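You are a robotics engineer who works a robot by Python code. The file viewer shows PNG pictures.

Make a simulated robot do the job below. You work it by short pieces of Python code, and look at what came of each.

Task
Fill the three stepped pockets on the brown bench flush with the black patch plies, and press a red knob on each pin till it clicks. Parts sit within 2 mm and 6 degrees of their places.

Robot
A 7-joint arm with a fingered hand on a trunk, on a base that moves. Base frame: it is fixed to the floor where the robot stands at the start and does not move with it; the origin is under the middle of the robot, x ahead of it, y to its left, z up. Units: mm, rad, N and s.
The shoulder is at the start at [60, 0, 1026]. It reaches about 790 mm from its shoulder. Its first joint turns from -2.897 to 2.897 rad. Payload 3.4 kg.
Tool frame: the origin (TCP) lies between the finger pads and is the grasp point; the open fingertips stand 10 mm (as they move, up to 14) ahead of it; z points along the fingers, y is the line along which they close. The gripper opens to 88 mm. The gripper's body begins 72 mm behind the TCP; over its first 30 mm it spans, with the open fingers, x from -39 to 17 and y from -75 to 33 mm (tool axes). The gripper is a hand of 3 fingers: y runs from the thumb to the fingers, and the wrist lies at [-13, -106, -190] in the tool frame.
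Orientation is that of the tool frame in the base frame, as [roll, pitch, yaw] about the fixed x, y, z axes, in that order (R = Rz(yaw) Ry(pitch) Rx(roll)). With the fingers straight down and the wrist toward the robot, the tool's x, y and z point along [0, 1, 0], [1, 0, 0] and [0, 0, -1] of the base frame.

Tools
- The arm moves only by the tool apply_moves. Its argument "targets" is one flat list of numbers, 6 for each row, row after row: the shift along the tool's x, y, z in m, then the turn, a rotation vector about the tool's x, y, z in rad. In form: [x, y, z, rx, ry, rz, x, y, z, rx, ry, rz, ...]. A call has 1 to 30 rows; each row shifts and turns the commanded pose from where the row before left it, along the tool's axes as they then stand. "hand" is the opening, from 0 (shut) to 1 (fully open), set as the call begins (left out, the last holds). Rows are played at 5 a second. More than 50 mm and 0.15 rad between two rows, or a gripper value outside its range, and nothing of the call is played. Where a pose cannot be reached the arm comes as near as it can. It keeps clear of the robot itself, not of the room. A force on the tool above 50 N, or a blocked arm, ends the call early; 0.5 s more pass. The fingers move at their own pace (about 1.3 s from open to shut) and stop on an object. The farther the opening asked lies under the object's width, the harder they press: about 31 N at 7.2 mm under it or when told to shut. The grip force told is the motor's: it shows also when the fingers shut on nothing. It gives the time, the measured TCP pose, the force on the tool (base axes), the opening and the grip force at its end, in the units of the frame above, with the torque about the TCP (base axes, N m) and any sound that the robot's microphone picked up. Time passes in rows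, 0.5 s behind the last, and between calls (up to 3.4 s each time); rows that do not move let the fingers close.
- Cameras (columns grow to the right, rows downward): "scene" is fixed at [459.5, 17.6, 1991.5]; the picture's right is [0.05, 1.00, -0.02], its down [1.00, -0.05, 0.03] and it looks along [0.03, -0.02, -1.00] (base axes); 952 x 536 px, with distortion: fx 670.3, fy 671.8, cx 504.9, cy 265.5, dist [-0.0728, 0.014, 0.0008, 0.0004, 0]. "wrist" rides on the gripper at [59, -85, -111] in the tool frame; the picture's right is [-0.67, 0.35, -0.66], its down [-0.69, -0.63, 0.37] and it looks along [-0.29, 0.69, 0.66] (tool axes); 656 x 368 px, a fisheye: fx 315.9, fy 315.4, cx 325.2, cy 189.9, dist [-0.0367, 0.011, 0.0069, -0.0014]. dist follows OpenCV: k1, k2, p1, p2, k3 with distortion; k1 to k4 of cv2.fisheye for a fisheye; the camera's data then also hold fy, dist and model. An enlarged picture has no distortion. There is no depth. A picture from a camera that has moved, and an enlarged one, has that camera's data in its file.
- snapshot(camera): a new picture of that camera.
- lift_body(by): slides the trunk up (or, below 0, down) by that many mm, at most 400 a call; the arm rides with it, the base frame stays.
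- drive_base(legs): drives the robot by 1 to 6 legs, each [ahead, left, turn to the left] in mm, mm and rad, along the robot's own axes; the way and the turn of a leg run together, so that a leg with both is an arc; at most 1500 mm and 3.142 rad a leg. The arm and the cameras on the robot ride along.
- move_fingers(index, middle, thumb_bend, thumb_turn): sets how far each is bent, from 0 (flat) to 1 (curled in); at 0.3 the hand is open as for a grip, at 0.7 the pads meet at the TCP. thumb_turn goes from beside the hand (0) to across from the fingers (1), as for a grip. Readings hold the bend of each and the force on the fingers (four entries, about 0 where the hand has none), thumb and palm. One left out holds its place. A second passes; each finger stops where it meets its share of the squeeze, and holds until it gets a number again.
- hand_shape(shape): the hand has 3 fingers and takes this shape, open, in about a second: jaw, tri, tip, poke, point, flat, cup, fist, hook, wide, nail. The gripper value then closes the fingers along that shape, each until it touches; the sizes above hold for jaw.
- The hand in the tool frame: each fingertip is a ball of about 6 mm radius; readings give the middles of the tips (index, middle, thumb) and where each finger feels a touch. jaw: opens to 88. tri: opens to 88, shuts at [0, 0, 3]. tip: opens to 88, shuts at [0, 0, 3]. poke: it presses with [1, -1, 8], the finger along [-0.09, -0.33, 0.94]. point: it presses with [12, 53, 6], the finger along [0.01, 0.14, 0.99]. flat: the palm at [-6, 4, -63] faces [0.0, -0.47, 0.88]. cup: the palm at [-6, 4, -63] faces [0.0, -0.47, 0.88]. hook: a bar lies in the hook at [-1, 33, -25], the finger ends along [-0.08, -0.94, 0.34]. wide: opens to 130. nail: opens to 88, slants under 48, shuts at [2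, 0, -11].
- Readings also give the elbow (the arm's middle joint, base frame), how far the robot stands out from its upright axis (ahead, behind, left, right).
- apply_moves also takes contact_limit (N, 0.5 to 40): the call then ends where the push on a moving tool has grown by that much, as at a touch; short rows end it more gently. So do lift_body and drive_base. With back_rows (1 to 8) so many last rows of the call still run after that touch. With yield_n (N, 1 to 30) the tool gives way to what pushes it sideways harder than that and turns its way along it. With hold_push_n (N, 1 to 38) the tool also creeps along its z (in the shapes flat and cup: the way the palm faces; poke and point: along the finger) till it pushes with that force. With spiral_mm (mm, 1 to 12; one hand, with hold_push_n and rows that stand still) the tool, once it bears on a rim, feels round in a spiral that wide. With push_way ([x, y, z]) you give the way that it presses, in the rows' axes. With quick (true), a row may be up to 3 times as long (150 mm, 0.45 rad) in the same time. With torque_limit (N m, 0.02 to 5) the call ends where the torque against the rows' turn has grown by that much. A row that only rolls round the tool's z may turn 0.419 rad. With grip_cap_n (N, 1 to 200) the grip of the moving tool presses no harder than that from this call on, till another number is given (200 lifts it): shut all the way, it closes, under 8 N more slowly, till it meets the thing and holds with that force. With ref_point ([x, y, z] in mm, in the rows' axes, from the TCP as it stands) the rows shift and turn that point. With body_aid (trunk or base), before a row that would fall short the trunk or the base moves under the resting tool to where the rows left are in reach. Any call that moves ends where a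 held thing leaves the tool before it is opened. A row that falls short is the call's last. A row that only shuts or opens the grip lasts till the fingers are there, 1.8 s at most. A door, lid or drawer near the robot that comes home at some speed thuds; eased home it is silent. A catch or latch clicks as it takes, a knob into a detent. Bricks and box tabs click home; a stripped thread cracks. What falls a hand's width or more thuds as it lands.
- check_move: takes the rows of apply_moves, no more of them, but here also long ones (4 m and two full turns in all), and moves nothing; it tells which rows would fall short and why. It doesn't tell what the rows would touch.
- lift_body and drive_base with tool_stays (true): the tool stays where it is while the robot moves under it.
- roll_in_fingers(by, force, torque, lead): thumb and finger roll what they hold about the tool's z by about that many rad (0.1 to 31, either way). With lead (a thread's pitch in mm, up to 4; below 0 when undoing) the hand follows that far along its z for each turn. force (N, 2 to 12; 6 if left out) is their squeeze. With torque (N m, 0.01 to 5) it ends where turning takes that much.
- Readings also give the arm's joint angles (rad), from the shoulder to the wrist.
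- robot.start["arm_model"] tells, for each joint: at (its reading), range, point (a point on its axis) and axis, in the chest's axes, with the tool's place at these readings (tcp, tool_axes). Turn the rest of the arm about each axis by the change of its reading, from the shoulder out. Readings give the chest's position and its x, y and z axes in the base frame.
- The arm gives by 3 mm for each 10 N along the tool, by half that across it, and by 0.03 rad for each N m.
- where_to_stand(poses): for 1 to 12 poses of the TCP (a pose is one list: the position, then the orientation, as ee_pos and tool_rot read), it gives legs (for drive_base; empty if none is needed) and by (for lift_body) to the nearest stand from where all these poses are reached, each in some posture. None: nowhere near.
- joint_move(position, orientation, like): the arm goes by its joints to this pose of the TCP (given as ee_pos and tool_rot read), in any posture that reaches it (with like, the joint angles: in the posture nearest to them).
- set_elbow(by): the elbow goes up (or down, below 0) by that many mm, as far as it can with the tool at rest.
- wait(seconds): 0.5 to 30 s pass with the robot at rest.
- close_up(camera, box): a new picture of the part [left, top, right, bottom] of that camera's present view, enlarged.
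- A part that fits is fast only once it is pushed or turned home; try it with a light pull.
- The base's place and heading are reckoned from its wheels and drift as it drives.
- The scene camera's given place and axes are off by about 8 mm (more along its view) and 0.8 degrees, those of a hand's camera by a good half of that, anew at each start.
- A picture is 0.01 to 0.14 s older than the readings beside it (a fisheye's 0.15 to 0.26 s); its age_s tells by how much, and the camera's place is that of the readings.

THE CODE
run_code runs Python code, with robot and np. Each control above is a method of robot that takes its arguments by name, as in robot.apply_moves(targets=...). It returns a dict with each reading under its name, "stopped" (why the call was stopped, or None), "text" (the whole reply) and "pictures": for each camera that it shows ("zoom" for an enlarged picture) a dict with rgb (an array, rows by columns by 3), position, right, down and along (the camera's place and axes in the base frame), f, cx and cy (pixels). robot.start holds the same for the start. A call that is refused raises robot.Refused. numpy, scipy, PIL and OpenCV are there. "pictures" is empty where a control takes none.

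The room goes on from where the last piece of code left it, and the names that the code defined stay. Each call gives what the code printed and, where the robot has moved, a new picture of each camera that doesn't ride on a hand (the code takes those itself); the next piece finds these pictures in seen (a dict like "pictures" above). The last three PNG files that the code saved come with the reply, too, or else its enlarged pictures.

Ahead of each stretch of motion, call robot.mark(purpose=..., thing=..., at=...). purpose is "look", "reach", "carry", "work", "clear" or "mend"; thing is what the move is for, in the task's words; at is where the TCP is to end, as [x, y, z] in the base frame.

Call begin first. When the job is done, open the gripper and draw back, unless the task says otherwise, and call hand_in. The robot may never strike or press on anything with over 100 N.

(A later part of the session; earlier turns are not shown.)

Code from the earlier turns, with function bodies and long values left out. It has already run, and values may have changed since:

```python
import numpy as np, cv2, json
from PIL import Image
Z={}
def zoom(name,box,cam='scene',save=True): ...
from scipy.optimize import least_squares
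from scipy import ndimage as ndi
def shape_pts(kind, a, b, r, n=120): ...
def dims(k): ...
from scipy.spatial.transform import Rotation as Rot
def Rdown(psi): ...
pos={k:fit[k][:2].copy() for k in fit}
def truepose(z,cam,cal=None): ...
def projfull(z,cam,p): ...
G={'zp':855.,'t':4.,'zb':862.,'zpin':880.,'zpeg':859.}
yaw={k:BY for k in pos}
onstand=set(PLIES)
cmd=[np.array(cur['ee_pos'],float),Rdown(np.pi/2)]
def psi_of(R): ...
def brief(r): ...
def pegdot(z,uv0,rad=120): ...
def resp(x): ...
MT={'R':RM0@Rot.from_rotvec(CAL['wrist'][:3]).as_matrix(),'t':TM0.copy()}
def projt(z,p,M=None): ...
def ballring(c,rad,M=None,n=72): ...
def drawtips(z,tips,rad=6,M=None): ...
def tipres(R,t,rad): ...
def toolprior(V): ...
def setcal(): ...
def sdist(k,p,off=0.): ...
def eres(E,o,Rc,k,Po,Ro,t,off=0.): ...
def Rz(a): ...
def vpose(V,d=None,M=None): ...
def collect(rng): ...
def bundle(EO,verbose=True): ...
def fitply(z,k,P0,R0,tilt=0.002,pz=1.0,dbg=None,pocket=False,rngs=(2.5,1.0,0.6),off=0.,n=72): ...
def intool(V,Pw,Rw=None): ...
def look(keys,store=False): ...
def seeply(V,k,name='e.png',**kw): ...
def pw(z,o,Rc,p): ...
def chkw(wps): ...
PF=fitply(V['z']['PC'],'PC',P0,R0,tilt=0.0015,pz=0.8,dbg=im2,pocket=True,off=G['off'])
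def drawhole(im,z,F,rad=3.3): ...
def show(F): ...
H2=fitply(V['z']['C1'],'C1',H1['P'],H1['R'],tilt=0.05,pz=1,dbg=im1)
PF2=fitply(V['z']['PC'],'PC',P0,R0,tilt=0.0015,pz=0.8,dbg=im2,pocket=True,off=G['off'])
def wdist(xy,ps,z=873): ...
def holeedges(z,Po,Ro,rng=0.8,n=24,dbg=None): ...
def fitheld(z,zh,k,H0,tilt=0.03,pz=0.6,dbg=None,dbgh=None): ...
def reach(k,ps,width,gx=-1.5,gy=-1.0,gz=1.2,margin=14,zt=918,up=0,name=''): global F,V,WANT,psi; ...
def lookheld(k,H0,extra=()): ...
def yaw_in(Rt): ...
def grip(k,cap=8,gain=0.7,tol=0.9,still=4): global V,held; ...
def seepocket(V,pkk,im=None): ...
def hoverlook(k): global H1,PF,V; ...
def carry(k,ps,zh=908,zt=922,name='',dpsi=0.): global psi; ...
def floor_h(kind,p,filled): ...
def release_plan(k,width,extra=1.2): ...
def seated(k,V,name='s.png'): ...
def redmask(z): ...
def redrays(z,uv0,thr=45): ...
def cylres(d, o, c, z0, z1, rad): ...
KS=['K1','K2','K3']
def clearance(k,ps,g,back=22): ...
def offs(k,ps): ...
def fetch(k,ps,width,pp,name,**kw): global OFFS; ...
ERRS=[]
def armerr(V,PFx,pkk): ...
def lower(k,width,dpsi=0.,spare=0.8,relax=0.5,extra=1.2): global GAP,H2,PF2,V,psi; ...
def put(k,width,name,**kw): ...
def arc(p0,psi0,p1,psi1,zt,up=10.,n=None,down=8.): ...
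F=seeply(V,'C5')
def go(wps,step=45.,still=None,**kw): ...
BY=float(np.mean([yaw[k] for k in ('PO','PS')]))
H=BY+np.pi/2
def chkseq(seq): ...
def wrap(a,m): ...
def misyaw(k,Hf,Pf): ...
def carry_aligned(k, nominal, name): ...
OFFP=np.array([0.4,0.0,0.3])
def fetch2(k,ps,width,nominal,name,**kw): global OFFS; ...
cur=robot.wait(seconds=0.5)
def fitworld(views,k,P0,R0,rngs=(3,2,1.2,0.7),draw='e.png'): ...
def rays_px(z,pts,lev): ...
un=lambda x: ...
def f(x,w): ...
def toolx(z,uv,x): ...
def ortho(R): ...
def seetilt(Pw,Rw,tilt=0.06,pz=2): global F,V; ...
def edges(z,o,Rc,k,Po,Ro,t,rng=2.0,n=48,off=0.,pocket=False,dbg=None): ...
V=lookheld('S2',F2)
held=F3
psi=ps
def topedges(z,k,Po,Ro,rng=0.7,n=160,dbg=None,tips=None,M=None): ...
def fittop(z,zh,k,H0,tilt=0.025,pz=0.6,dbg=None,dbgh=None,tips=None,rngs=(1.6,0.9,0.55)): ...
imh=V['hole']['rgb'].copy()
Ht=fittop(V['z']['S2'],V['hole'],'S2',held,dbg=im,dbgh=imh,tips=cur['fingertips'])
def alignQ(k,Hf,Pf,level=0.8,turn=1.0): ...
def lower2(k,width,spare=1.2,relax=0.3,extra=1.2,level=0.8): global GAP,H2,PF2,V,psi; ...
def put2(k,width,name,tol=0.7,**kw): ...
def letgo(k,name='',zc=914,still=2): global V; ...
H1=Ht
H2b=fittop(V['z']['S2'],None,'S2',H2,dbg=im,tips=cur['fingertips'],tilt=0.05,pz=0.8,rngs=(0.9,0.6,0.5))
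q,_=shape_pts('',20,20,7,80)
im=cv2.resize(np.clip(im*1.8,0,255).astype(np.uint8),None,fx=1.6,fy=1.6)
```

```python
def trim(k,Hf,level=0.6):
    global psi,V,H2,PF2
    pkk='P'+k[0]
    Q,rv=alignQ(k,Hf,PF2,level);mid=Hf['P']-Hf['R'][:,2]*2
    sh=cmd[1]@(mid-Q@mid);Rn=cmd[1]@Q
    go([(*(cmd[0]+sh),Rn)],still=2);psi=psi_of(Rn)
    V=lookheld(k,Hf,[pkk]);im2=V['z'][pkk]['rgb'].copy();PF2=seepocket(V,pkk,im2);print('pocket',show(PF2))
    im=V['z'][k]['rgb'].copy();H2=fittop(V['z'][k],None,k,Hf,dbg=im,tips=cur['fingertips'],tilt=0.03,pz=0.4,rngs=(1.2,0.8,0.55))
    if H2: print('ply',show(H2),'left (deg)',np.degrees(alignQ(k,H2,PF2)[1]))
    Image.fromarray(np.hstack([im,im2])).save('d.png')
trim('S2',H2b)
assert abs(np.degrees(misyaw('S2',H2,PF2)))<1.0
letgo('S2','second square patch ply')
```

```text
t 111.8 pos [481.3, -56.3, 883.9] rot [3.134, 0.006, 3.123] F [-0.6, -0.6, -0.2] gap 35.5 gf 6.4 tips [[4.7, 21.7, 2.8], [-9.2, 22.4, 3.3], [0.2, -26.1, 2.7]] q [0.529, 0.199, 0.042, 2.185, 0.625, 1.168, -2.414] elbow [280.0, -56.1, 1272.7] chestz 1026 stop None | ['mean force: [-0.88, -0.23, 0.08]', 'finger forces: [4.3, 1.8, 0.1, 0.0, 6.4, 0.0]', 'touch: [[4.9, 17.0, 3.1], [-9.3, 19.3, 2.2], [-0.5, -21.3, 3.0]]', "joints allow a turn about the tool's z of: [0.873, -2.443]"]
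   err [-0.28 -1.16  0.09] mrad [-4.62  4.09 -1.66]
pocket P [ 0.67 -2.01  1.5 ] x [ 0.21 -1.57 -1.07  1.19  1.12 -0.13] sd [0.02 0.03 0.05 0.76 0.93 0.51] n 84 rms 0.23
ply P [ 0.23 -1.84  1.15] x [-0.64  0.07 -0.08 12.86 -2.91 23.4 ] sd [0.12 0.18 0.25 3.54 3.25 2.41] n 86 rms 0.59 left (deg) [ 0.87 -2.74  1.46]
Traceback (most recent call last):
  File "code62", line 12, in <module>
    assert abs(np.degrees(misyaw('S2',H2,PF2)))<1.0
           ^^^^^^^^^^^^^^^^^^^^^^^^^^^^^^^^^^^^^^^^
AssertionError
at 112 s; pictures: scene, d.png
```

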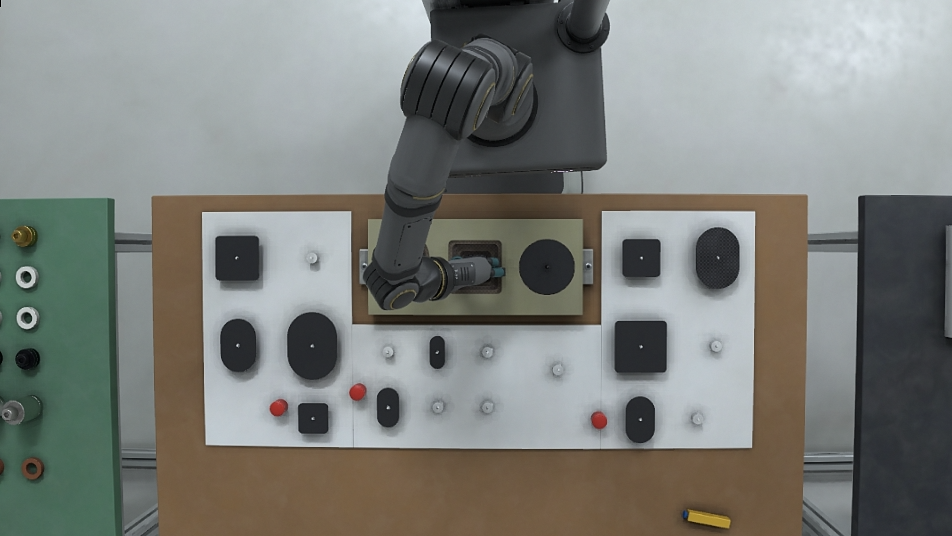

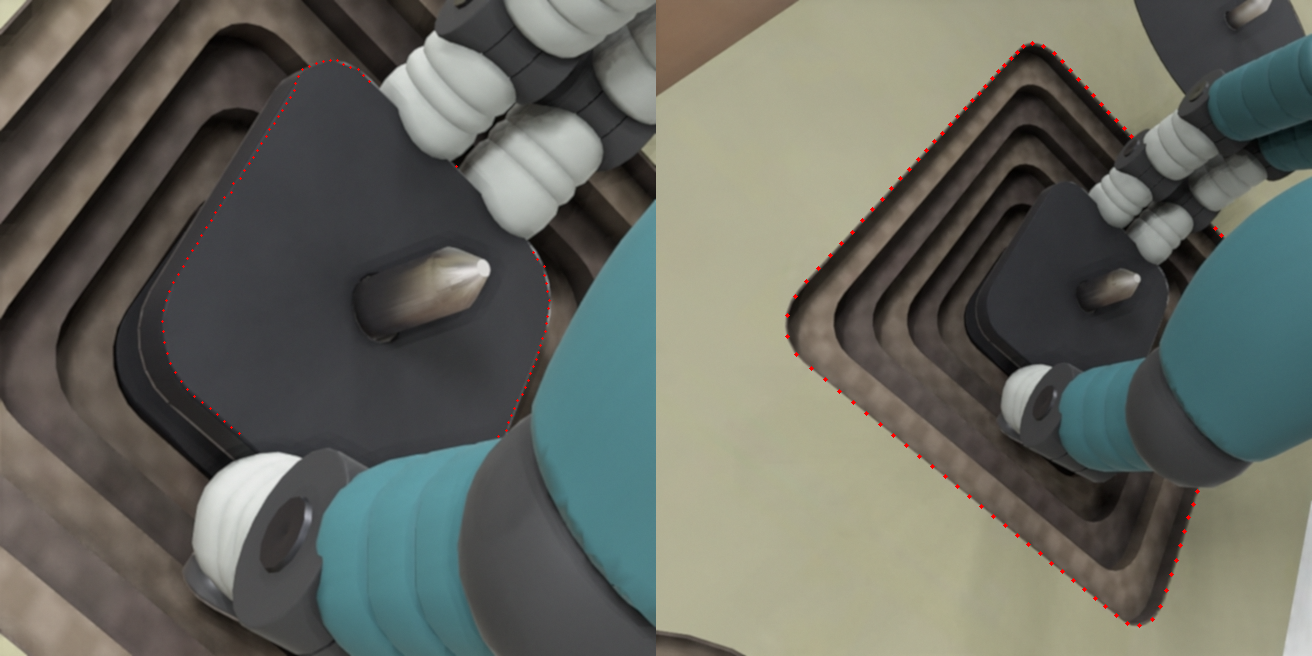

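```python
Q,rv=alignQ('S2',H2,PF2,0.0,0.85);mid=H2['P'];Rn=cmd[1]@Q
go([(*(cmd[0]+cmd[1]@(mid-Q@mid)),Rn)],still=0);psi=psi_of(Rn)
letgo('S2','second square patch ply')
```

```text
t 112.3 pos [481.7, -56.3, 883.8] rot [3.133, 0.006, 3.11] F [-1.9, -0.4, 0.8] gap 35.5 gf 6.8 tips [[4.7, 21.7, 2.8], [-9.2, 22.4, 3.3], [0.2, -26.1, 2.7]] q [0.529, 0.195, 0.04, 2.19, 0.632, 1.161, -2.409] elbow [279.1, -52.8, 1274.6] chestz 1026 stop None | ['finger forces: [4.0, 1.6, 0.0, 0.0, 6.6, 0.1]', 'touch: [[5.4, 18.5, 3.5], [-8.4, 19.5, 2.9], [-0.7, -21.6, 2.2]]', "joints allow a turn about the tool's z of: [0.873, -2.443]"]
   err [ 0.08 -1.15 -0.01] mrad [-3.77  3.87  7.06]
t 113.6 pos [480.5, -55.2, 883.5] rot [3.133, 0.006, 3.107] F [-1.0, 0.4, 0.2] gap 46.3 gf 0.1 tips [[5.3, 29.3, 4.6], [-8.8, 28.8, 2.9], [0.0, -29.5, 2.8]] q [0.529, 0.197, 0.042, 2.189, 0.635, 1.159, -2.405] elbow [279.1, -52.8, 1274.6] chestz 1026 stop None | ['mean force: [-0.64, -0.19, 0.08]', 'finger forces: [0.4, 0.1, 0.1, 0.1, 0.0, 0.0]', 'touch: [[7.0, 30.9, 10.1], -, -]', "joints allow a turn about the tool's z of: [0.873, -2.443]"]
   err [-1.12 -0.05 -0.31] mrad [-3.76  3.88  4.06]
t 114.5 pos [481.9, -54.4, 913.7] rot [3.141, -0.004, 3.098] F [0.1, -0.3, 0.3] gap 46.1 gf 0.0 tips [[5.3, 29.3, 4.6], [-8.8, 28.8, 2.9], [0.0, -29.5, 2.8]] q [0.522, 0.117, 0.04, 2.164, 0.609, 1.237, -2.323] elbow [265.8, -42.0, 1281.6] chestz 1026 stop None | ['finger forces: [0.0, 0.0, 0.1, 0.0, 0.1, 0.0]', "joints allow a turn about the tool's z of: [0.873, -2.443]"]
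   err [ 0.28  0.75 -0.3 ] mrad [ 0.76  3.97 -4.91]
at 115 s; pictures: scene, s.png
```

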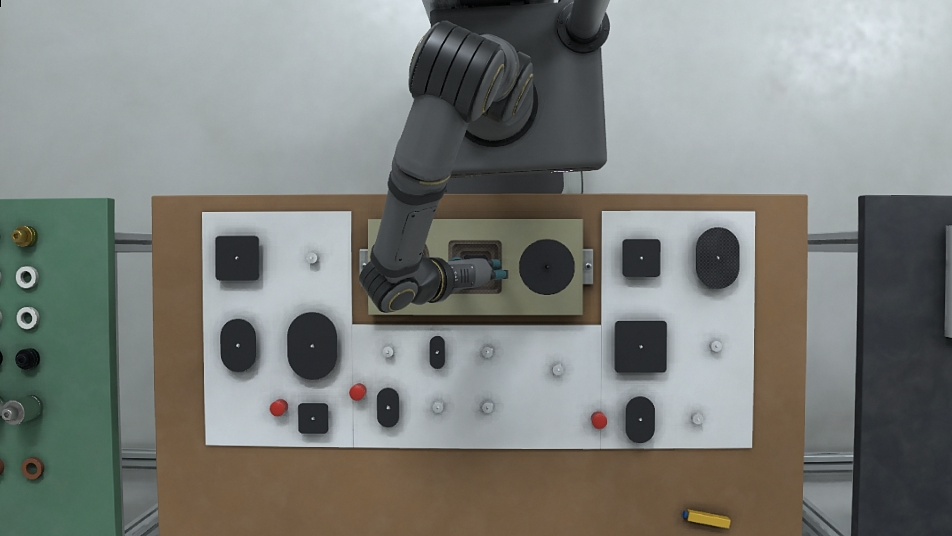

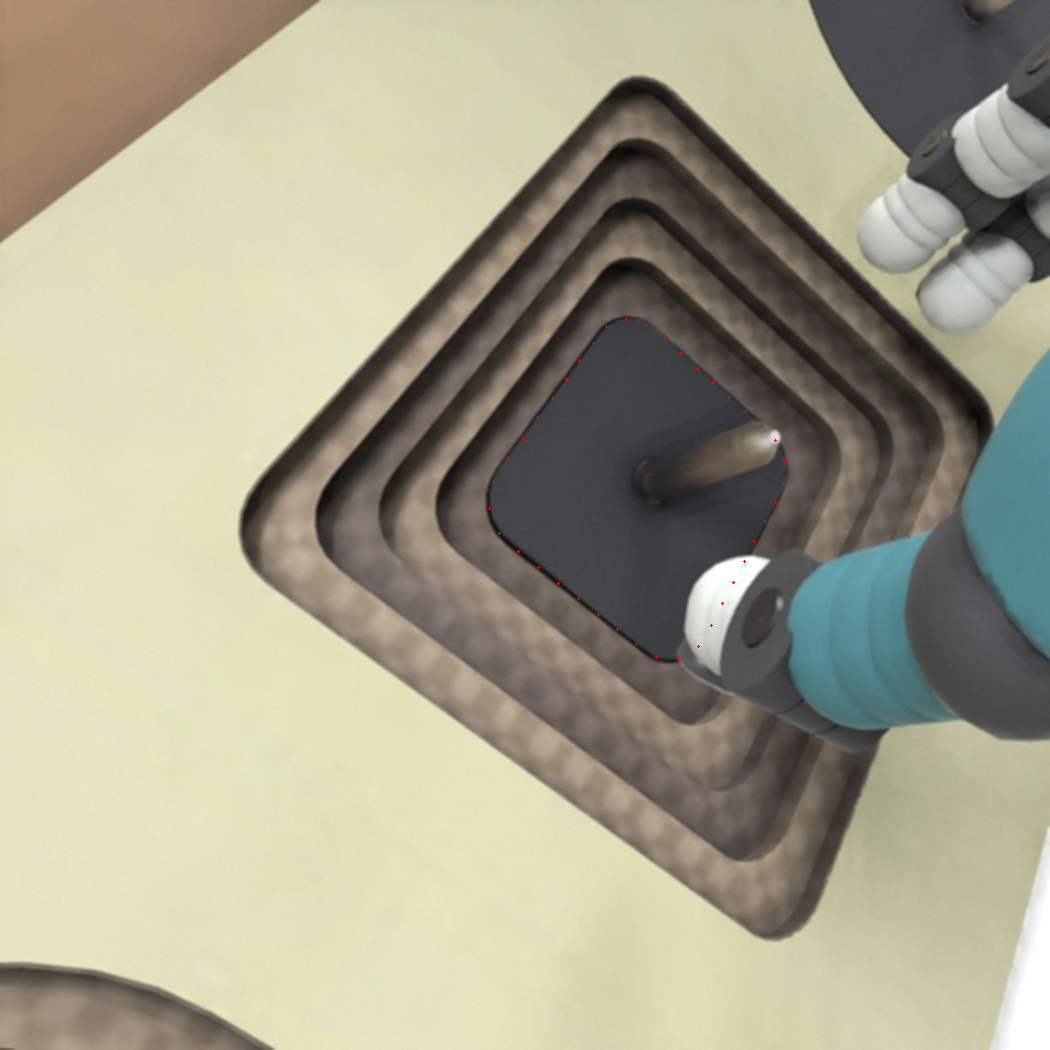

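```python
def reach(k,ps,width,gx=-1.8,gy=-1.0,gz=1.8,margin=13,zt=918,up=0,name=''):
    global psi,WANT,V,F
    WANT=np.array([gx,gy,gz])
    tgt=np.r_[pos[k],G['zp']]-Rdown(ps)@WANT-(offs(k,ps)+[-0.4,0,0.3])
    wps=arc(cmd[0],psi,tgt+[0,0,10],ps,zt,up=up,down=10)+[(*tgt,ps,6)]
    c=chkw(wps)
    if not c.startswith('every row'): print(c);raise RuntimeError('reach')
    robot.mark(purpose='reach',thing=name,at=[float(x) for x in tgt])
    go(wps,hand=min(1,(width+margin)/(130 if cur['shape']=='wide' else 88)),still=2);psi=ps
    V=look([k],True);Fa=seeply(V,k);P0,R0=intool(V,np.r_[pos[k],G['zp']],Rz(yaw[k]))
    im=V['z'][k]['rgb'].copy();Fb=fittop(V['z'][k],None,k,Fa,tilt=0.002,pz=1.0,dbg=im,rngs=(1.0,0.6));print('top',show(Fb));Image.fromarray(im).save('e.png')
    zf=0.5*P0[2]+0.25*(Fa['P'][2]+Fb['P'][2])
    F=dict(Fb);F['P']=MT['t']+(Fb['P']-MT['t'])*(zf-MT['t'][2])/(Fb['P'][2]-MT['t'][2])
    print('pose z %.1f fused'%P0[2],F['P'],'to correct',F['P']-WANT,'yaw %.2f'%np.degrees(wrap(yaw_in(F['R']),np.pi/2)))
def grip(k,cap=6.5,gain=0.7,still=6):
    global held,V
    e=F['P']-WANT;e=np.where(np.abs(e)>np.array([1.6,1.8,0.9]),e,0)
    d=vpose(V)[3]@e*gain
    go([(*(cmd[0]+d),psi)] if np.any(e) else [],still=still,hand=0.0,grip_cap_n=cap)
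    H0=dict(P=F['P']-e*gain,R=F['R'])
    V=lookheld(k,H0);im=V['z'][k]['rgb'].copy()
    h=fitply(V['z'][k],k,H0['P'],H0['R'],tilt=0.02,pz=1.0,rngs=(3.0,1.2,0.6),n=120)
    held=fittop(V['z'][k],None,k,h,tilt=0.02,pz=0.7,dbg=im,tips=cur['fingertips'],rngs=(1.0,0.6));print('held',show(h),'\n    ',show(held))
    Image.fromarray(im).save('g.png');onstand.discard(k)
def hoverlook(k):
    global V,H1,PF
    pkk='P'+k[0]
    V=lookheld(k,held,[pkk])
    h=fitheld(V['z'][k],V['hole'],k,held) or held
    im1=V['z'][k]['rgb'].copy();im3=V['hole']['rgb'].copy();H1=fittop(V['z'][k],V['hole'],k,h,dbg=im1,dbgh=im3,tips=cur['fingertips'],rngs=(1.4,0.8,0.55));print('ply',show(H1),'nh',H1['nh']);drawhole(im1,V['z'][k],H1)
    im2=V['z'][pkk]['rgb'].copy();PF=seepocket(V,pkk,im2);print('pocket',show(PF))
    R=vpose(V)[3];print('pin - hole (base)',R@(PF['P']-H1['P']),'turn needed',np.degrees(alignQ(k,H1,PF)[1]))
    Image.fromarray(np.hstack([im1,im2])).save('e.png')
def carry(k,ps,zh=908,zt=922,name='',dpsi=0.):
    global psi
    pkk='P'+k[0]
    tgt=np.r_[pos[pkk],zh]-Rdown(ps)@np.r_[held['P'][:2],0]-np.r_[OFFP[:2],0]
    wps=arc(cmd[0],psi,tgt,ps,zt,up=9,down=6)
    c=chkw(wps)
    if not c.startswith('every row'): print(c);raise RuntimeError('reach')
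    robot.mark(purpose='carry',thing=name,at=[float(tgt[0]),float(tgt[1]),885.])
    go(wps,still=2);psi=ps
    hoverlook(k)
reach('S3',H,52,name='third square patch ply')
```

```text
t 118.9 pos [726.3, -348.8, 876.1] rot [3.141, 0.001, 1.52] F [0.9, 0.0, -0.2] gap 66.9 gf 0.1 tips [[5.3, 39.0, 3.8], [-9.0, 37.7, 3.2], [-0.2, -39.9, 3.1]] q [0.562, 0.993, -0.262, 0.951, 0.827, 0.803, -1.065] elbow [402.8, -145.0, 1142.0] chestz 1025 stop None | ['mean force: [0.03, 0.02, 0.2]', 'finger forces: [0.0, 0.0, 0.1, 0.0, 0.0, 0.0]', "joints allow a turn about the tool's z of: [1.571, -0.349]"]
   err [-0.21 -0.52  1.93] mrad [-1.03 -0.54  0.66]
S3 in tool [-1.98 -2.57  2.82] shift [ 0.16 -1.73 -1.32  0.36 -0.28  1.32] sd [0.07 0.11 0.17 1.78 1.93 2.71] n 28 rms 0.16
top P [-1.54 -3.33  2.01] x [ 0.45 -0.76 -0.81 -0.53 -0.57 -1.13] sd [0.06 0.12 0.18 1.55 1.9  1.46] n 98 rms 0.16
pose z 4.1 fused [-2.21 -2.47  3.27] to correct [-0.41 -1.47  1.47] yaw -0.01
at 119 s; pictures: scene, e.png
```

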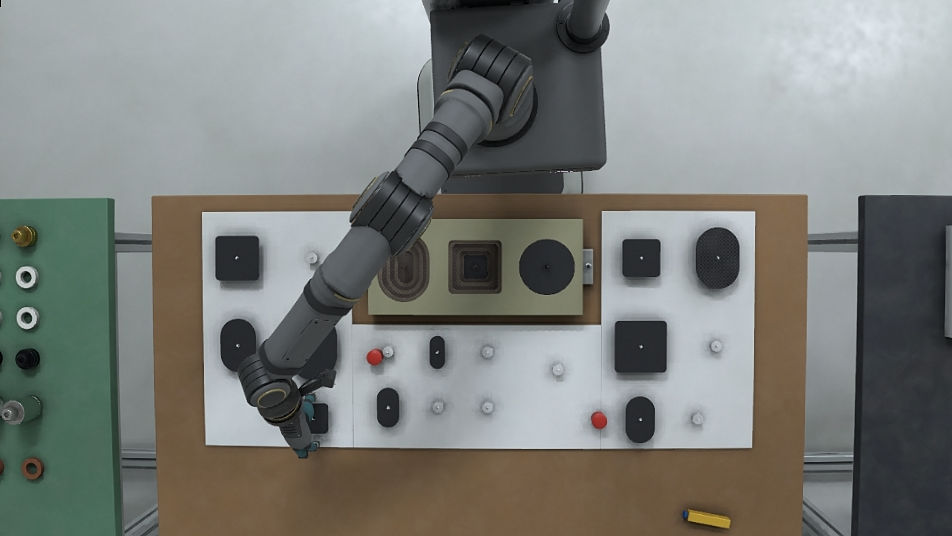

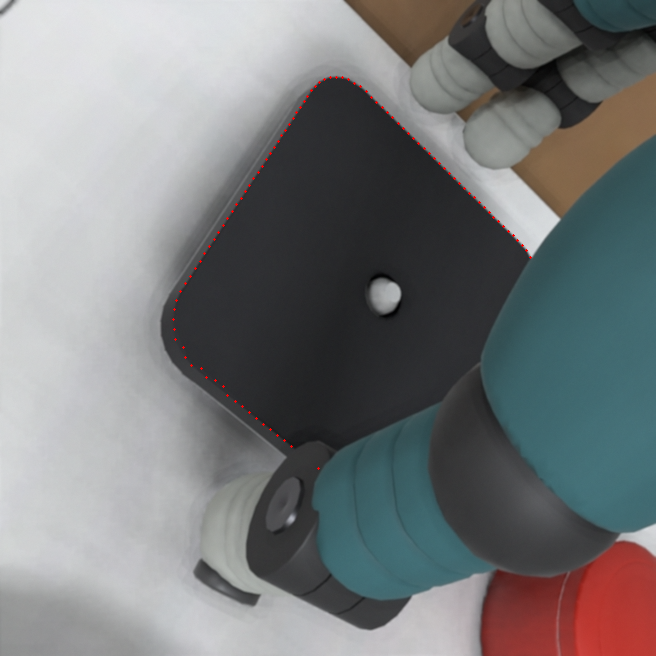

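```python
print(cur['text'])
w=robot.snapshot(camera='wrist')['pictures']['wrist'];Image.fromarray(cv2.resize(w['rgb'],None,fx=2,fy=2)).save('w.png')
zoom('k1',[200,310,460,456]);zoom('k2',[300,320,458,409]);
for k_ in KS: print(k_,projfull(w,'wrist',np.r_[pos[k_],868])*2)
```

```text
time: 118.9
ee_pos: [726.3, -348.8, 876.1]
tool_rot: [3.141, 0.001, 1.52]
force: [0.9, 0.0, -0.2]
mean force: [0.03, 0.02, 0.2]
moment: [-0.01, 0.0, 0.05]
finger_gap: 66.9
gripper_force: 0.1
shape: wide
bend: [0.4, 0.41, 0.39, 0.99]
finger forces: [0.0, 0.0, 0.1, 0.0, 0.0, 0.0]
fingertips: [[5.3, 39.0, 3.8], [-9.0, 37.7, 3.2], [-0.2, -39.9, 3.1]]
joint angles: [0.562, 0.993, -0.262, 0.951, 0.827, 0.803, -1.065]
elbow: [402.8, -145.0, 1142.0]
joints allow a turn about the tool's z of: [1.571, -0.349]
trunk travel left (down, up): [-499.0, 91.0]
robot x, y, heading: [145.5, -15.5, 0.002]
stands out: [642.0, 269.0, 249.0, 395.0]
chest position: [145.7, -11.2, 1025.3]
chest axes: [[1.0, 0.0001, 0.0001], [-0.0001, 1.0, 0.0001], [-0.0001, -0.0001, 1.0]]
K1 [[744.08 690.97]]
K2 [[251.21 440.72]]
K3 [[ -87.8  -280.94]]
at 119 s; pictures: w.png, k1.png, k2.png
```

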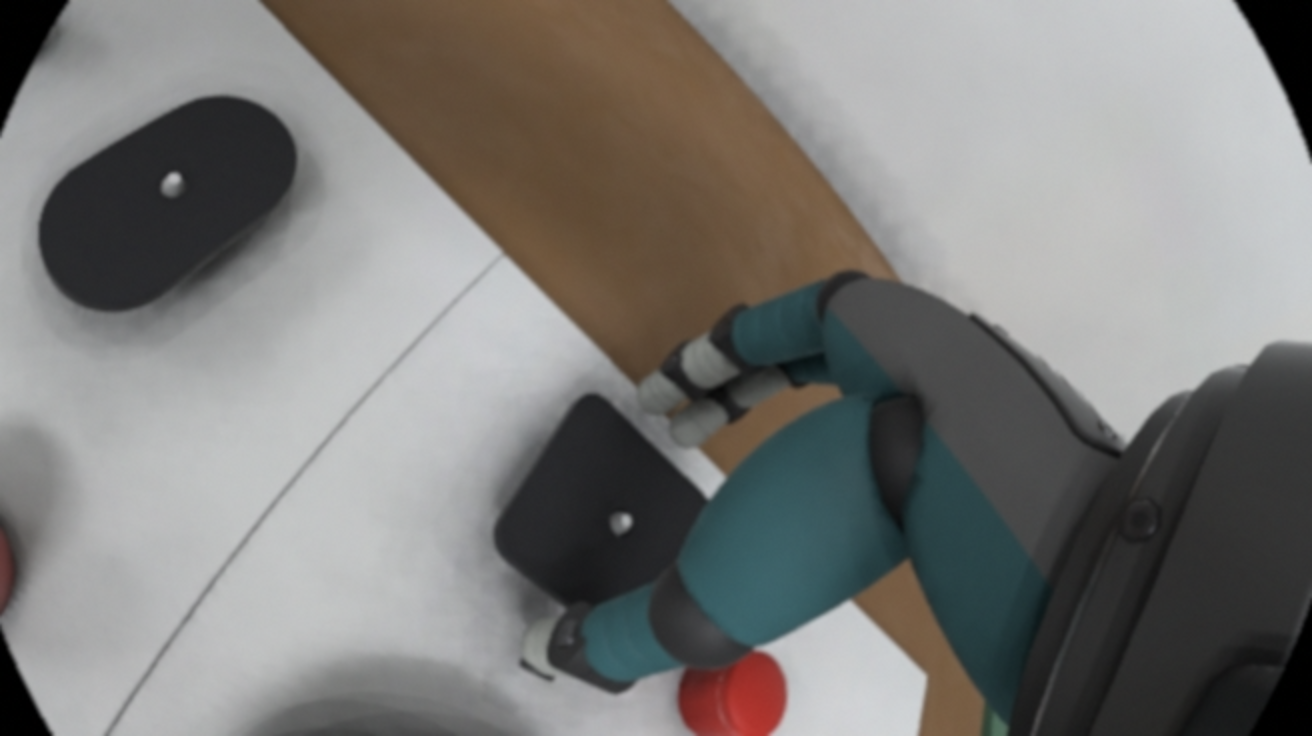

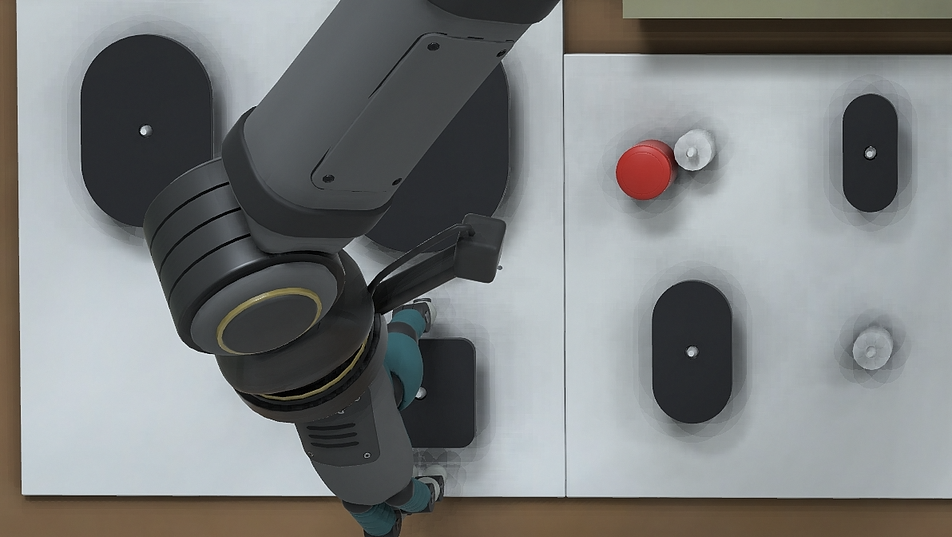

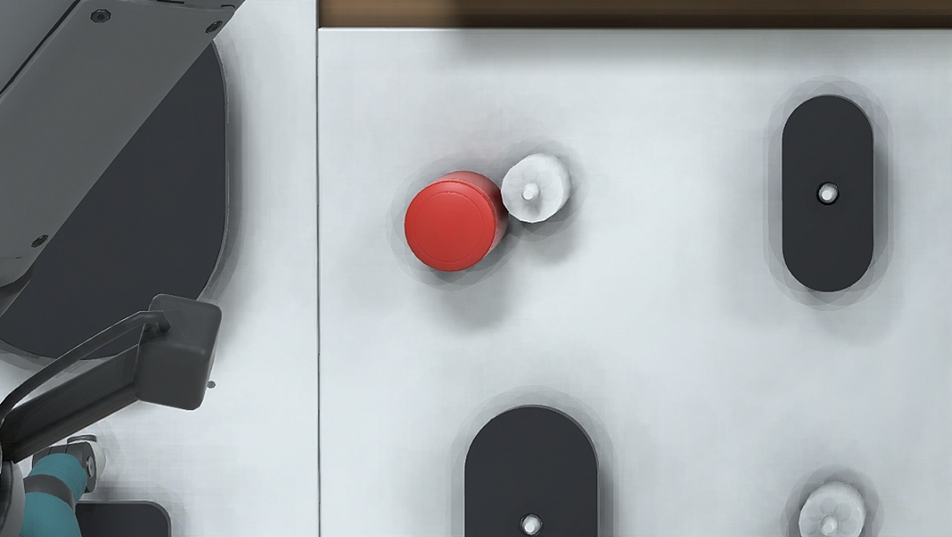

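```python
K2old=pos['K2'].copy()
o,Rc=truepose(Z['k2'],'scene');dK=redrays(Z['k2'],(455,222))@Rc.T
s=least_squares(lambda x:cylres(dK,o,x,G['k0'],G['k1'],G['kr']),[627,-235],loss='soft_l1',f_scale=0.2);pos['K2']=s.x.copy();print('K2',s.x,np.std(s.fun),np.linalg.norm(s.x-K2old),np.linalg.norm(s.x-pos['C3']))
grip('S3')
assert cur['gripper_force']>5 and 52-13<cur['finger_gap']<55
carry_aligned('S3',BY,'third square patch ply')
```

```text
K2 [ 626.01 -237.64] 0.794088996541177 67.51591926801001 24.608113189274384
t 120.8 pos [726.5, -348.7, 874.2] rot [-3.14, 0.001, 1.52] F [0.6, 0.3, -0.9] gap 47.4 gf 6.4 tips [[5.3, 27.3, 3.1], [-8.8, 27.5, 2.5], [0.2, -32.1, 2.5]] q [0.562, 0.997, -0.26, 0.951, 0.827, 0.801, -1.066] elbow [400.4, -146.0, 1139.9] chestz 1025 stop None | ['mean force: [-0.04, -0.02, 0.25]', 'finger forces: [3.7, 2.4, 0.0, 0.1, 5.9, 0.1]', 'touch: [[4.3, 24.1, 3.5], [-8.2, 23.0, 2.6], [-0.2, -28.5, 3.3]]', "joints allow a turn about the tool's z of: [1.571, -0.349]"]
   err [-0.01 -0.42  1.06] mrad [-0.92  1.64  0.66]
held P [-2.1  -2.3   2.08] x [  0.11   0.17  -0.16   8.09  -6.76 -19.62] sd [0.21 0.42 0.7  4.57 9.5  4.29] n 38 rms 0.24 
     P [-1.97 -2.23  2.18] x [ 0.13  0.07  0.1  -6.08  0.03 -2.68] sd [0.17 0.39 0.6  3.32 7.04 2.62] n 70 rms 0.17
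turn in hand 1.26 deg
t 125.0 pos [483.1, -60.2, 908.1] rot [3.138, 0.004, -0.028] F [0.6, 0.3, -0.1] gap 47.2 gf 6.8 tips [[5.3, 27.3, 3.1], [-8.5, 28.4, 3.5], [0.0, -33.7, 3.1]] q [-1.665, 1.068, -1.744, 2.361, 0.483, 0.997, 1.169] elbow [218.6, 213.5, 1156.3] chestz 1025 stop None | ['mean force: [-0.07, 0.21, -0.01]', 'finger forces: [3.2, 2.5, 0.0, 0.1, 5.6, 0.0]', 'touch: [[5.2, 23.6, 3.3], [-9.1, 24.2, 3.9], [-0.7, -28.3, 2.9]]', "joints allow a turn about the tool's z of: [2.443, -0.349]"]
   err [ 0.63 -1.16  0.1 ] mrad [-3.48  4.1   1.44]
ply P [-1.72 -2.86  1.89] x [  0.47  -0.44  -0.65 -22.17   7.62 -21.87] sd [0.07 0.13 0.18 2.14 2.39 1.55] n 73 rms 0.22 nh 24
pocket P [-1.86 -2.39 26.31] x [ 0.61  1.19 -0.8   0.51  0.99 -0.78] sd [0.02 0.03 0.06 0.98 1.08 0.56] n 80 rms 0.16
pin - hole (base) [ -0.23  -0.55 -24.41] turn needed [ 0.28 -3.43 -0.02]
left over the pin 0.01 deg (sd 0.09)
at 125 s; pictures: scene, g.png, e.png
```

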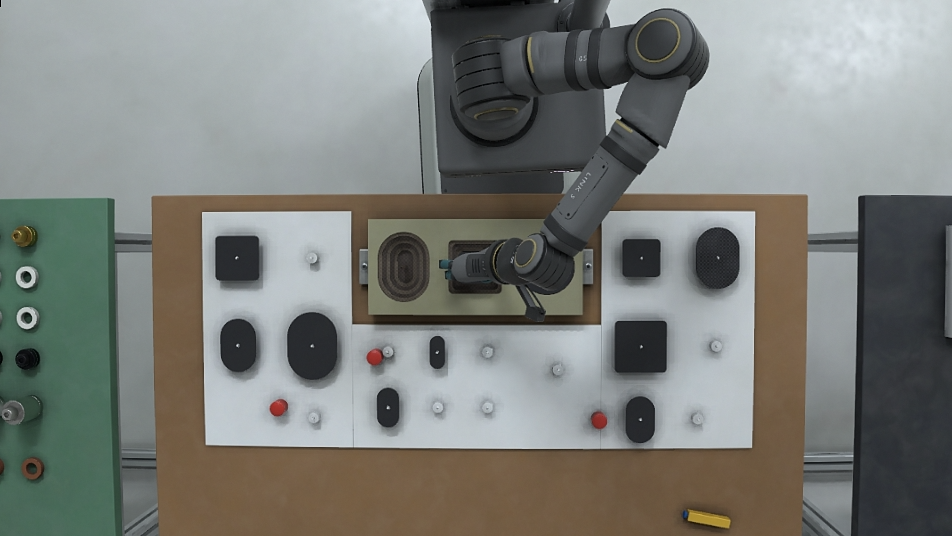

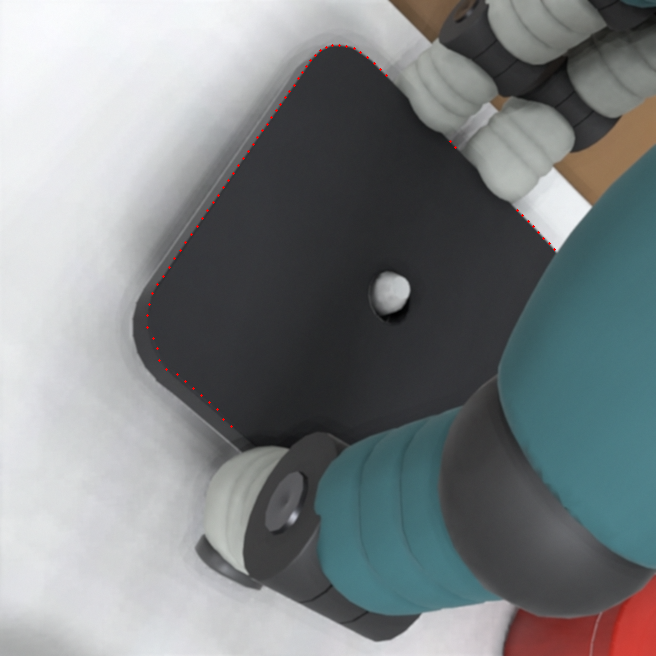

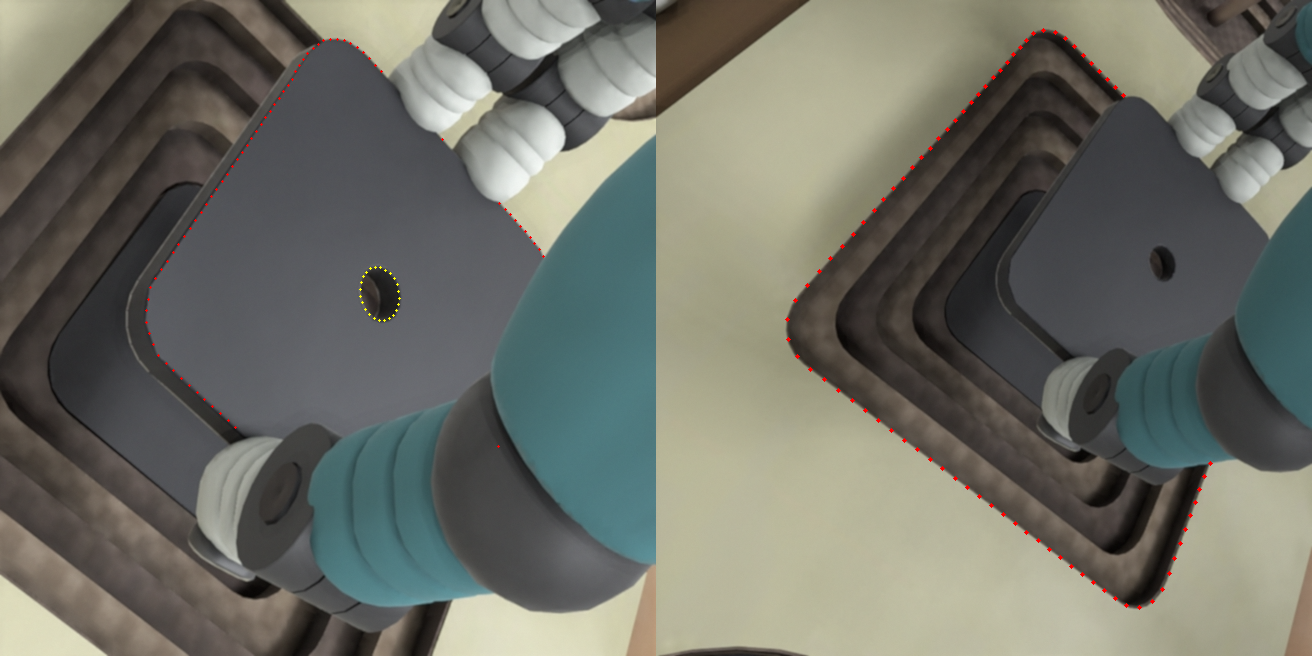

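```python
put2('S3',52,'third square patch ply',tol=0.8,level=0.5)
```

```text
turn by (deg, tool axes) [ 0.28 -3.43 -0.02]
gap 60.1 tcp over block 5.5
t 126.5 pos [483.2, -60.4, 888.9] rot [3.137, 0.03, -0.028] F [-0.5, -0.5, -0.1] gap 46.6 gf 6.1 tips [[5.3, 27.3, 3.1], [-9.2, 28.6, 3.2], [0.0, -33.0, 1.6]] q [-1.621, 1.068, -1.66, 2.358, 0.508, 0.967, 1.178] elbow [227.0, 215.6, 1152.9] chestz 1025 stop None | ['finger forces: [3.2, 2.7, 0.0, 0.0, 5.9, 0.0]', 'touch: [[6.0, 23.9, 3.2], [-8.6, 23.4, 3.3], [-0.2, -28.1, 2.1]]', "joints allow a turn about the tool's z of: [2.443, -0.349]"]
   err [ 0.97 -0.79  1.36] mrad [-7.07  0.28  1.22]
pocket P [-1.79 -2.79  8.25] x [ 0.68  1.03  1.18  1.3   0.97 -1.17] sd [0.02 0.03 0.05 0.74 0.9  0.51] n 85 rms 0.19
ply P [-1.68 -2.86  2.01] x [  0.04  -0.     0.11 -19.98   3.96  19.57] sd [0.11 0.24 0.36 2.91 4.22 2.1 ] n 72 rms 0.20 left (deg) [ 0.18 -0.67  1.18]
arm err S3 [ 0.36 -0.06 -0.44] [0.7  0.04 1.91]
Traceback (most recent call last):
  File "code67", line 1, in <module>
    put2('S3',52,'third square patch ply',tol=0.8,level=0.5)
    ~~~~^^^^^^^^^^^^^^^^^^^^^^^^^^^^^^^^^^^^^^^^^^^^^^^^^^^^
  File "code60", line 28, in put2
    assert H2 and abs(np.degrees(misyaw(k,H2,PF2)))<tol
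           ^^^^^^^^^^^^^^^^^^^^^^^^^^^^^^^^^^^^^^^^^^^^
AssertionError
at 126 s; pictures: scene, d.png
```

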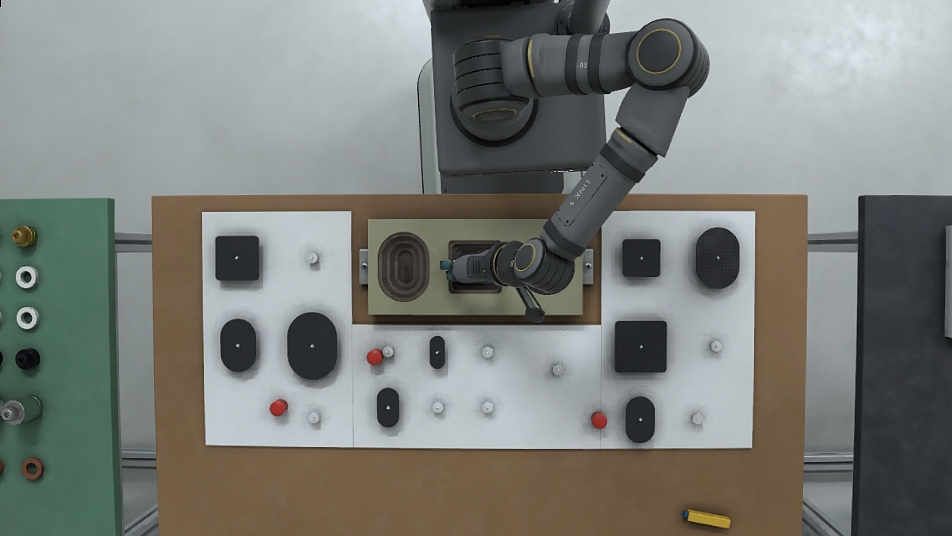

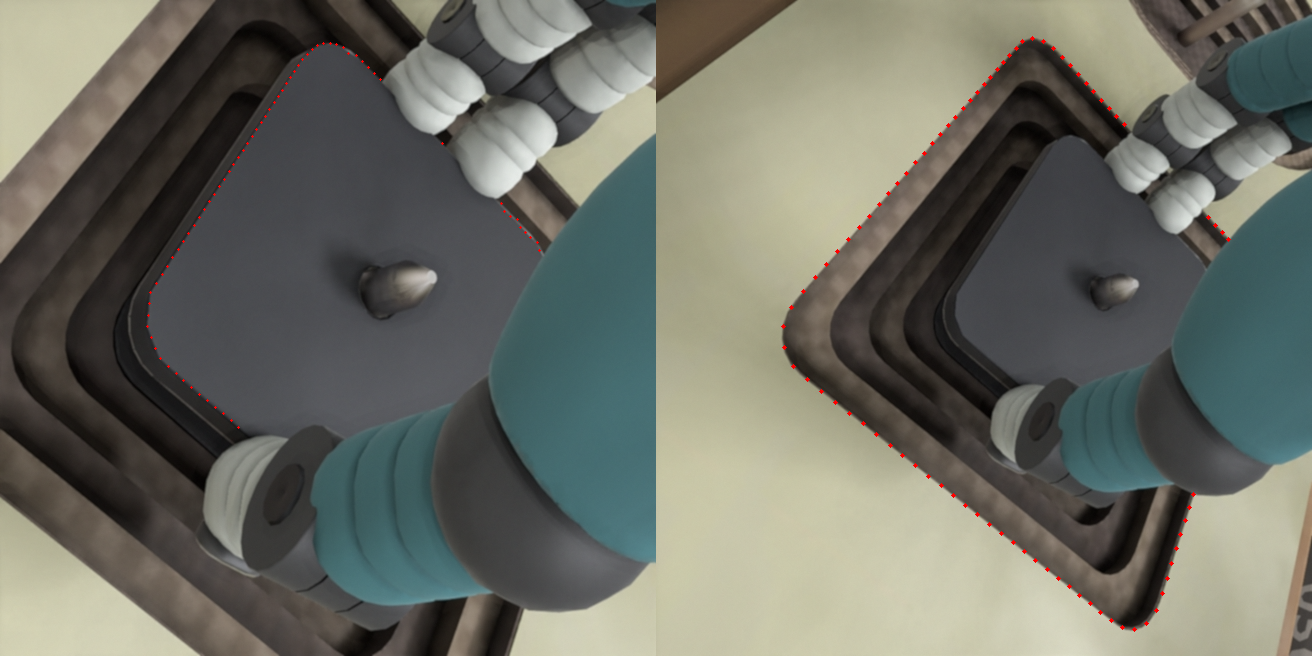

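```python
z=V['z']['S3'];im=cv2.resize(np.clip(z['rgb']*1.8,0,255).astype(np.uint8),None,fx=2,fy=2,interpolation=cv2.INTER_CUBIC)
q,_=shape_pts('',26,26,7,120)
for Hf,col in((H1,(0,255,0)),(H2,(255,0,0))):
    for u,v in (projt(z,np.c_[q,np.zeros(120)]@Hf['R'].T+Hf['P'])+0.5)*2-0.5: cv2.circle(im,(int(round(u)),int(round(v))),1,col,-1)
Image.fromarray(im[40:940,200:1150]).save('e.png')
for tl in (0.005,0.015,0.05):
    Hx=fittop(z,None,'S3',H2,tips=cur['fingertips'],tilt=tl,pz=0.6,rngs=(0.6,0.5));print(show(Hx),np.degrees(alignQ('S3',Hx,PF2)[1]))
```

```text
P [-1.74 -2.71  2.23] x [-0.06  0.15  0.22  0.57 -2.26  0.88] sd [0.09 0.2  0.3  2.4  3.41 1.86] n 73 rms 0.20 [ 0.31 -0.7   1.23]
P [-1.7  -2.82  2.06] x [-0.02  0.04  0.05 -0.55 -0.5   0.11] sd [0.14 0.31 0.47 3.07 5.53 2.46] n 72 rms 0.19 [ 0.21 -0.64  1.19]
P [-1.7  -2.82  2.06] x [-0.02  0.04  0.06 -0.55 -0.55  0.12] sd [0.15 0.33 0.51 3.2  5.94 2.58] n 72 rms 0.19 [ 0.21 -0.64  1.19]
at 126 s; pictures: e.png
```

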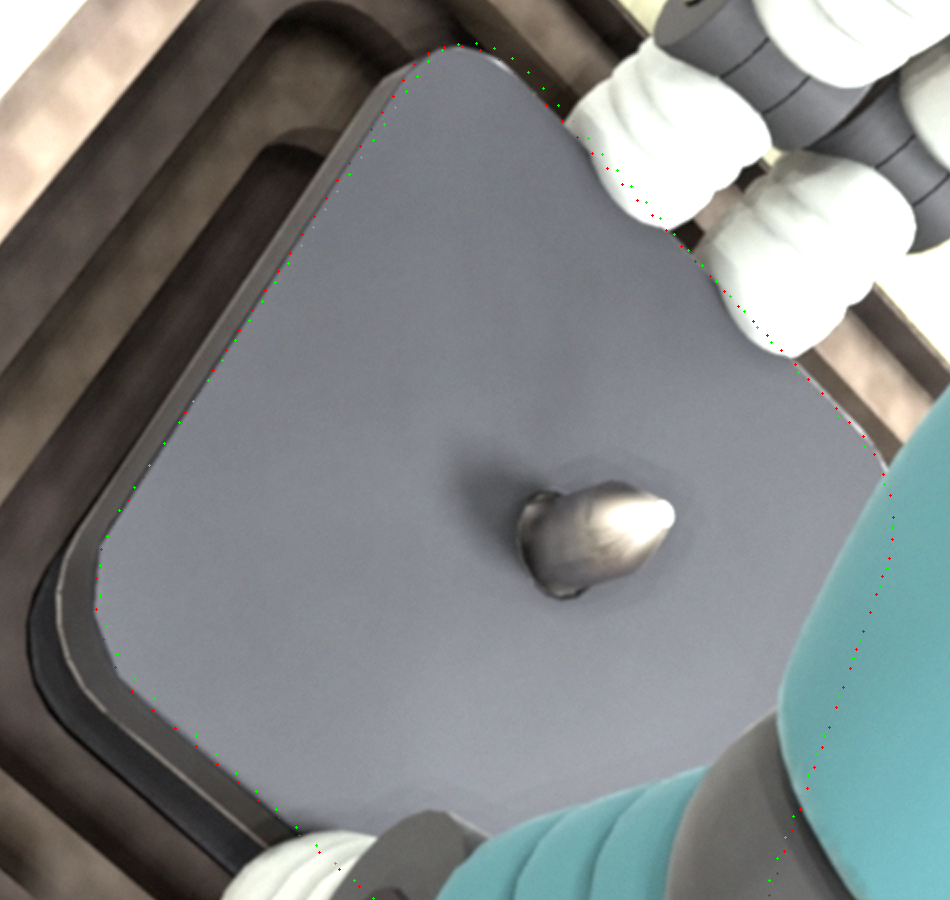

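```python
def put2(k,width,name,tol=0.7,**kw):
    r=lower2(k,width,**kw)
    assert r['stopped'] is None and np.linalg.norm(r['force'])<4.5
    assert np.linalg.norm((PF2['P']-H1['P'])[:2])<2.2 and H2 and H2['n']>30
    finish(k,name,tol)
def finish(k,name,tol):
    if abs(np.degrees(misyaw(k,H2,PF2)))>tol:
        trim(k,H2,level=0)
        assert abs(np.degrees(misyaw(k,H2,PF2)))<tol
    letgo(k,name)
finish('S3','third square patch ply',0.8)
```

```text
t 127.1 pos [482.7, -60.5, 888.6] rot [-3.138, 0.029, -0.046] F [1.1, 0.4, 0.4] gap 46.8 gf 6.7 tips [[5.3, 27.3, 3.1], [-9.6, 27.4, 2.6], [0.8, -33.7, 3.4]] q [-1.613, 1.066, -1.66, 2.354, 0.511, 0.976, 1.187] elbow [228.8, 215.0, 1155.4] chestz 1025 stop None | ['mean force: [-0.19, -0.34, -0.68]', 'finger forces: [3.4, 2.6, 0.1, 0.0, 5.8, 0.0]', 'touch: [[4.9, 23.7, 3.0], [-10.3, 22.5, 3.2], [1.3, -28.2, 2.8]]', "joints allow a turn about the tool's z of: [2.443, -0.524]"]
   err [ 0.53 -0.86  1.06] mrad [ 1.68 -1.05  3.58]
pocket P [-1.56 -2.71  6.15] x [ 0.39  0.76 -0.71  0.6   1.12 -1.95] sd [0.02 0.03 0.05 0.74 0.89 0.5 ] n 84 rms 0.20
ply P [-1.51 -2.91  2.02] x [  0.17  -0.05   0.01  -5.71  -1.42 -10.19] sd [0.11 0.24 0.37 2.86 4.38 2.05] n 73 rms 0.20 left (deg) [-0.29 -0.42 -0.37]
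t 128.5 pos [483.2, -60.5, 888.5] rot [-3.138, 0.029, -0.046] F [-0.2, -0.6, 0.4] gap 60.2 gf 0.0 tips [[4.9, 36.1, 4.4], [-9.6, 35.5, 3.2], [0.2, -37.3, 2.9]] q [-1.611, 1.066, -1.658, 2.353, 0.511, 0.976, 1.187] elbow [233.2, 217.1, 1151.7] chestz 1025 stop None | ['mean force: [-0.24, -0.17, -0.08]', 'finger forces: [0.1, 0.1, 0.0, 0.1, 0.1, 0.0]', "joints allow a turn about the tool's z of: [2.443, -0.524]"]
   err [ 1.03 -0.86  0.96] mrad [ 1.68 -1.05  3.58]
t 129.4 pos [480.9, -59.4, 915.5] rot [-3.137, 0.003, -0.044] F [0.7, -0.1, 1.2] gap 60.6 gf 0.1 tips [[4.9, 36.1, 4.4], [-9.6, 35.5, 3.2], [0.2, -37.3, 2.9]] q [-1.669, 1.063, -1.768, 2.353, 0.471, 1.023, 1.171] elbow [217.8, 214.3, 1157.7] chestz 1025 stop None | ['finger forces: [0.0, 0.1, 0.0, 0.0, 0.1, 0.0]', "joints allow a turn about the tool's z of: [2.443, -0.524]"]
   err [-1.27  0.24  1.5 ] mrad [4.73 2.78 5.63]
at 129 s; pictures: scene, d.png, s.png
```

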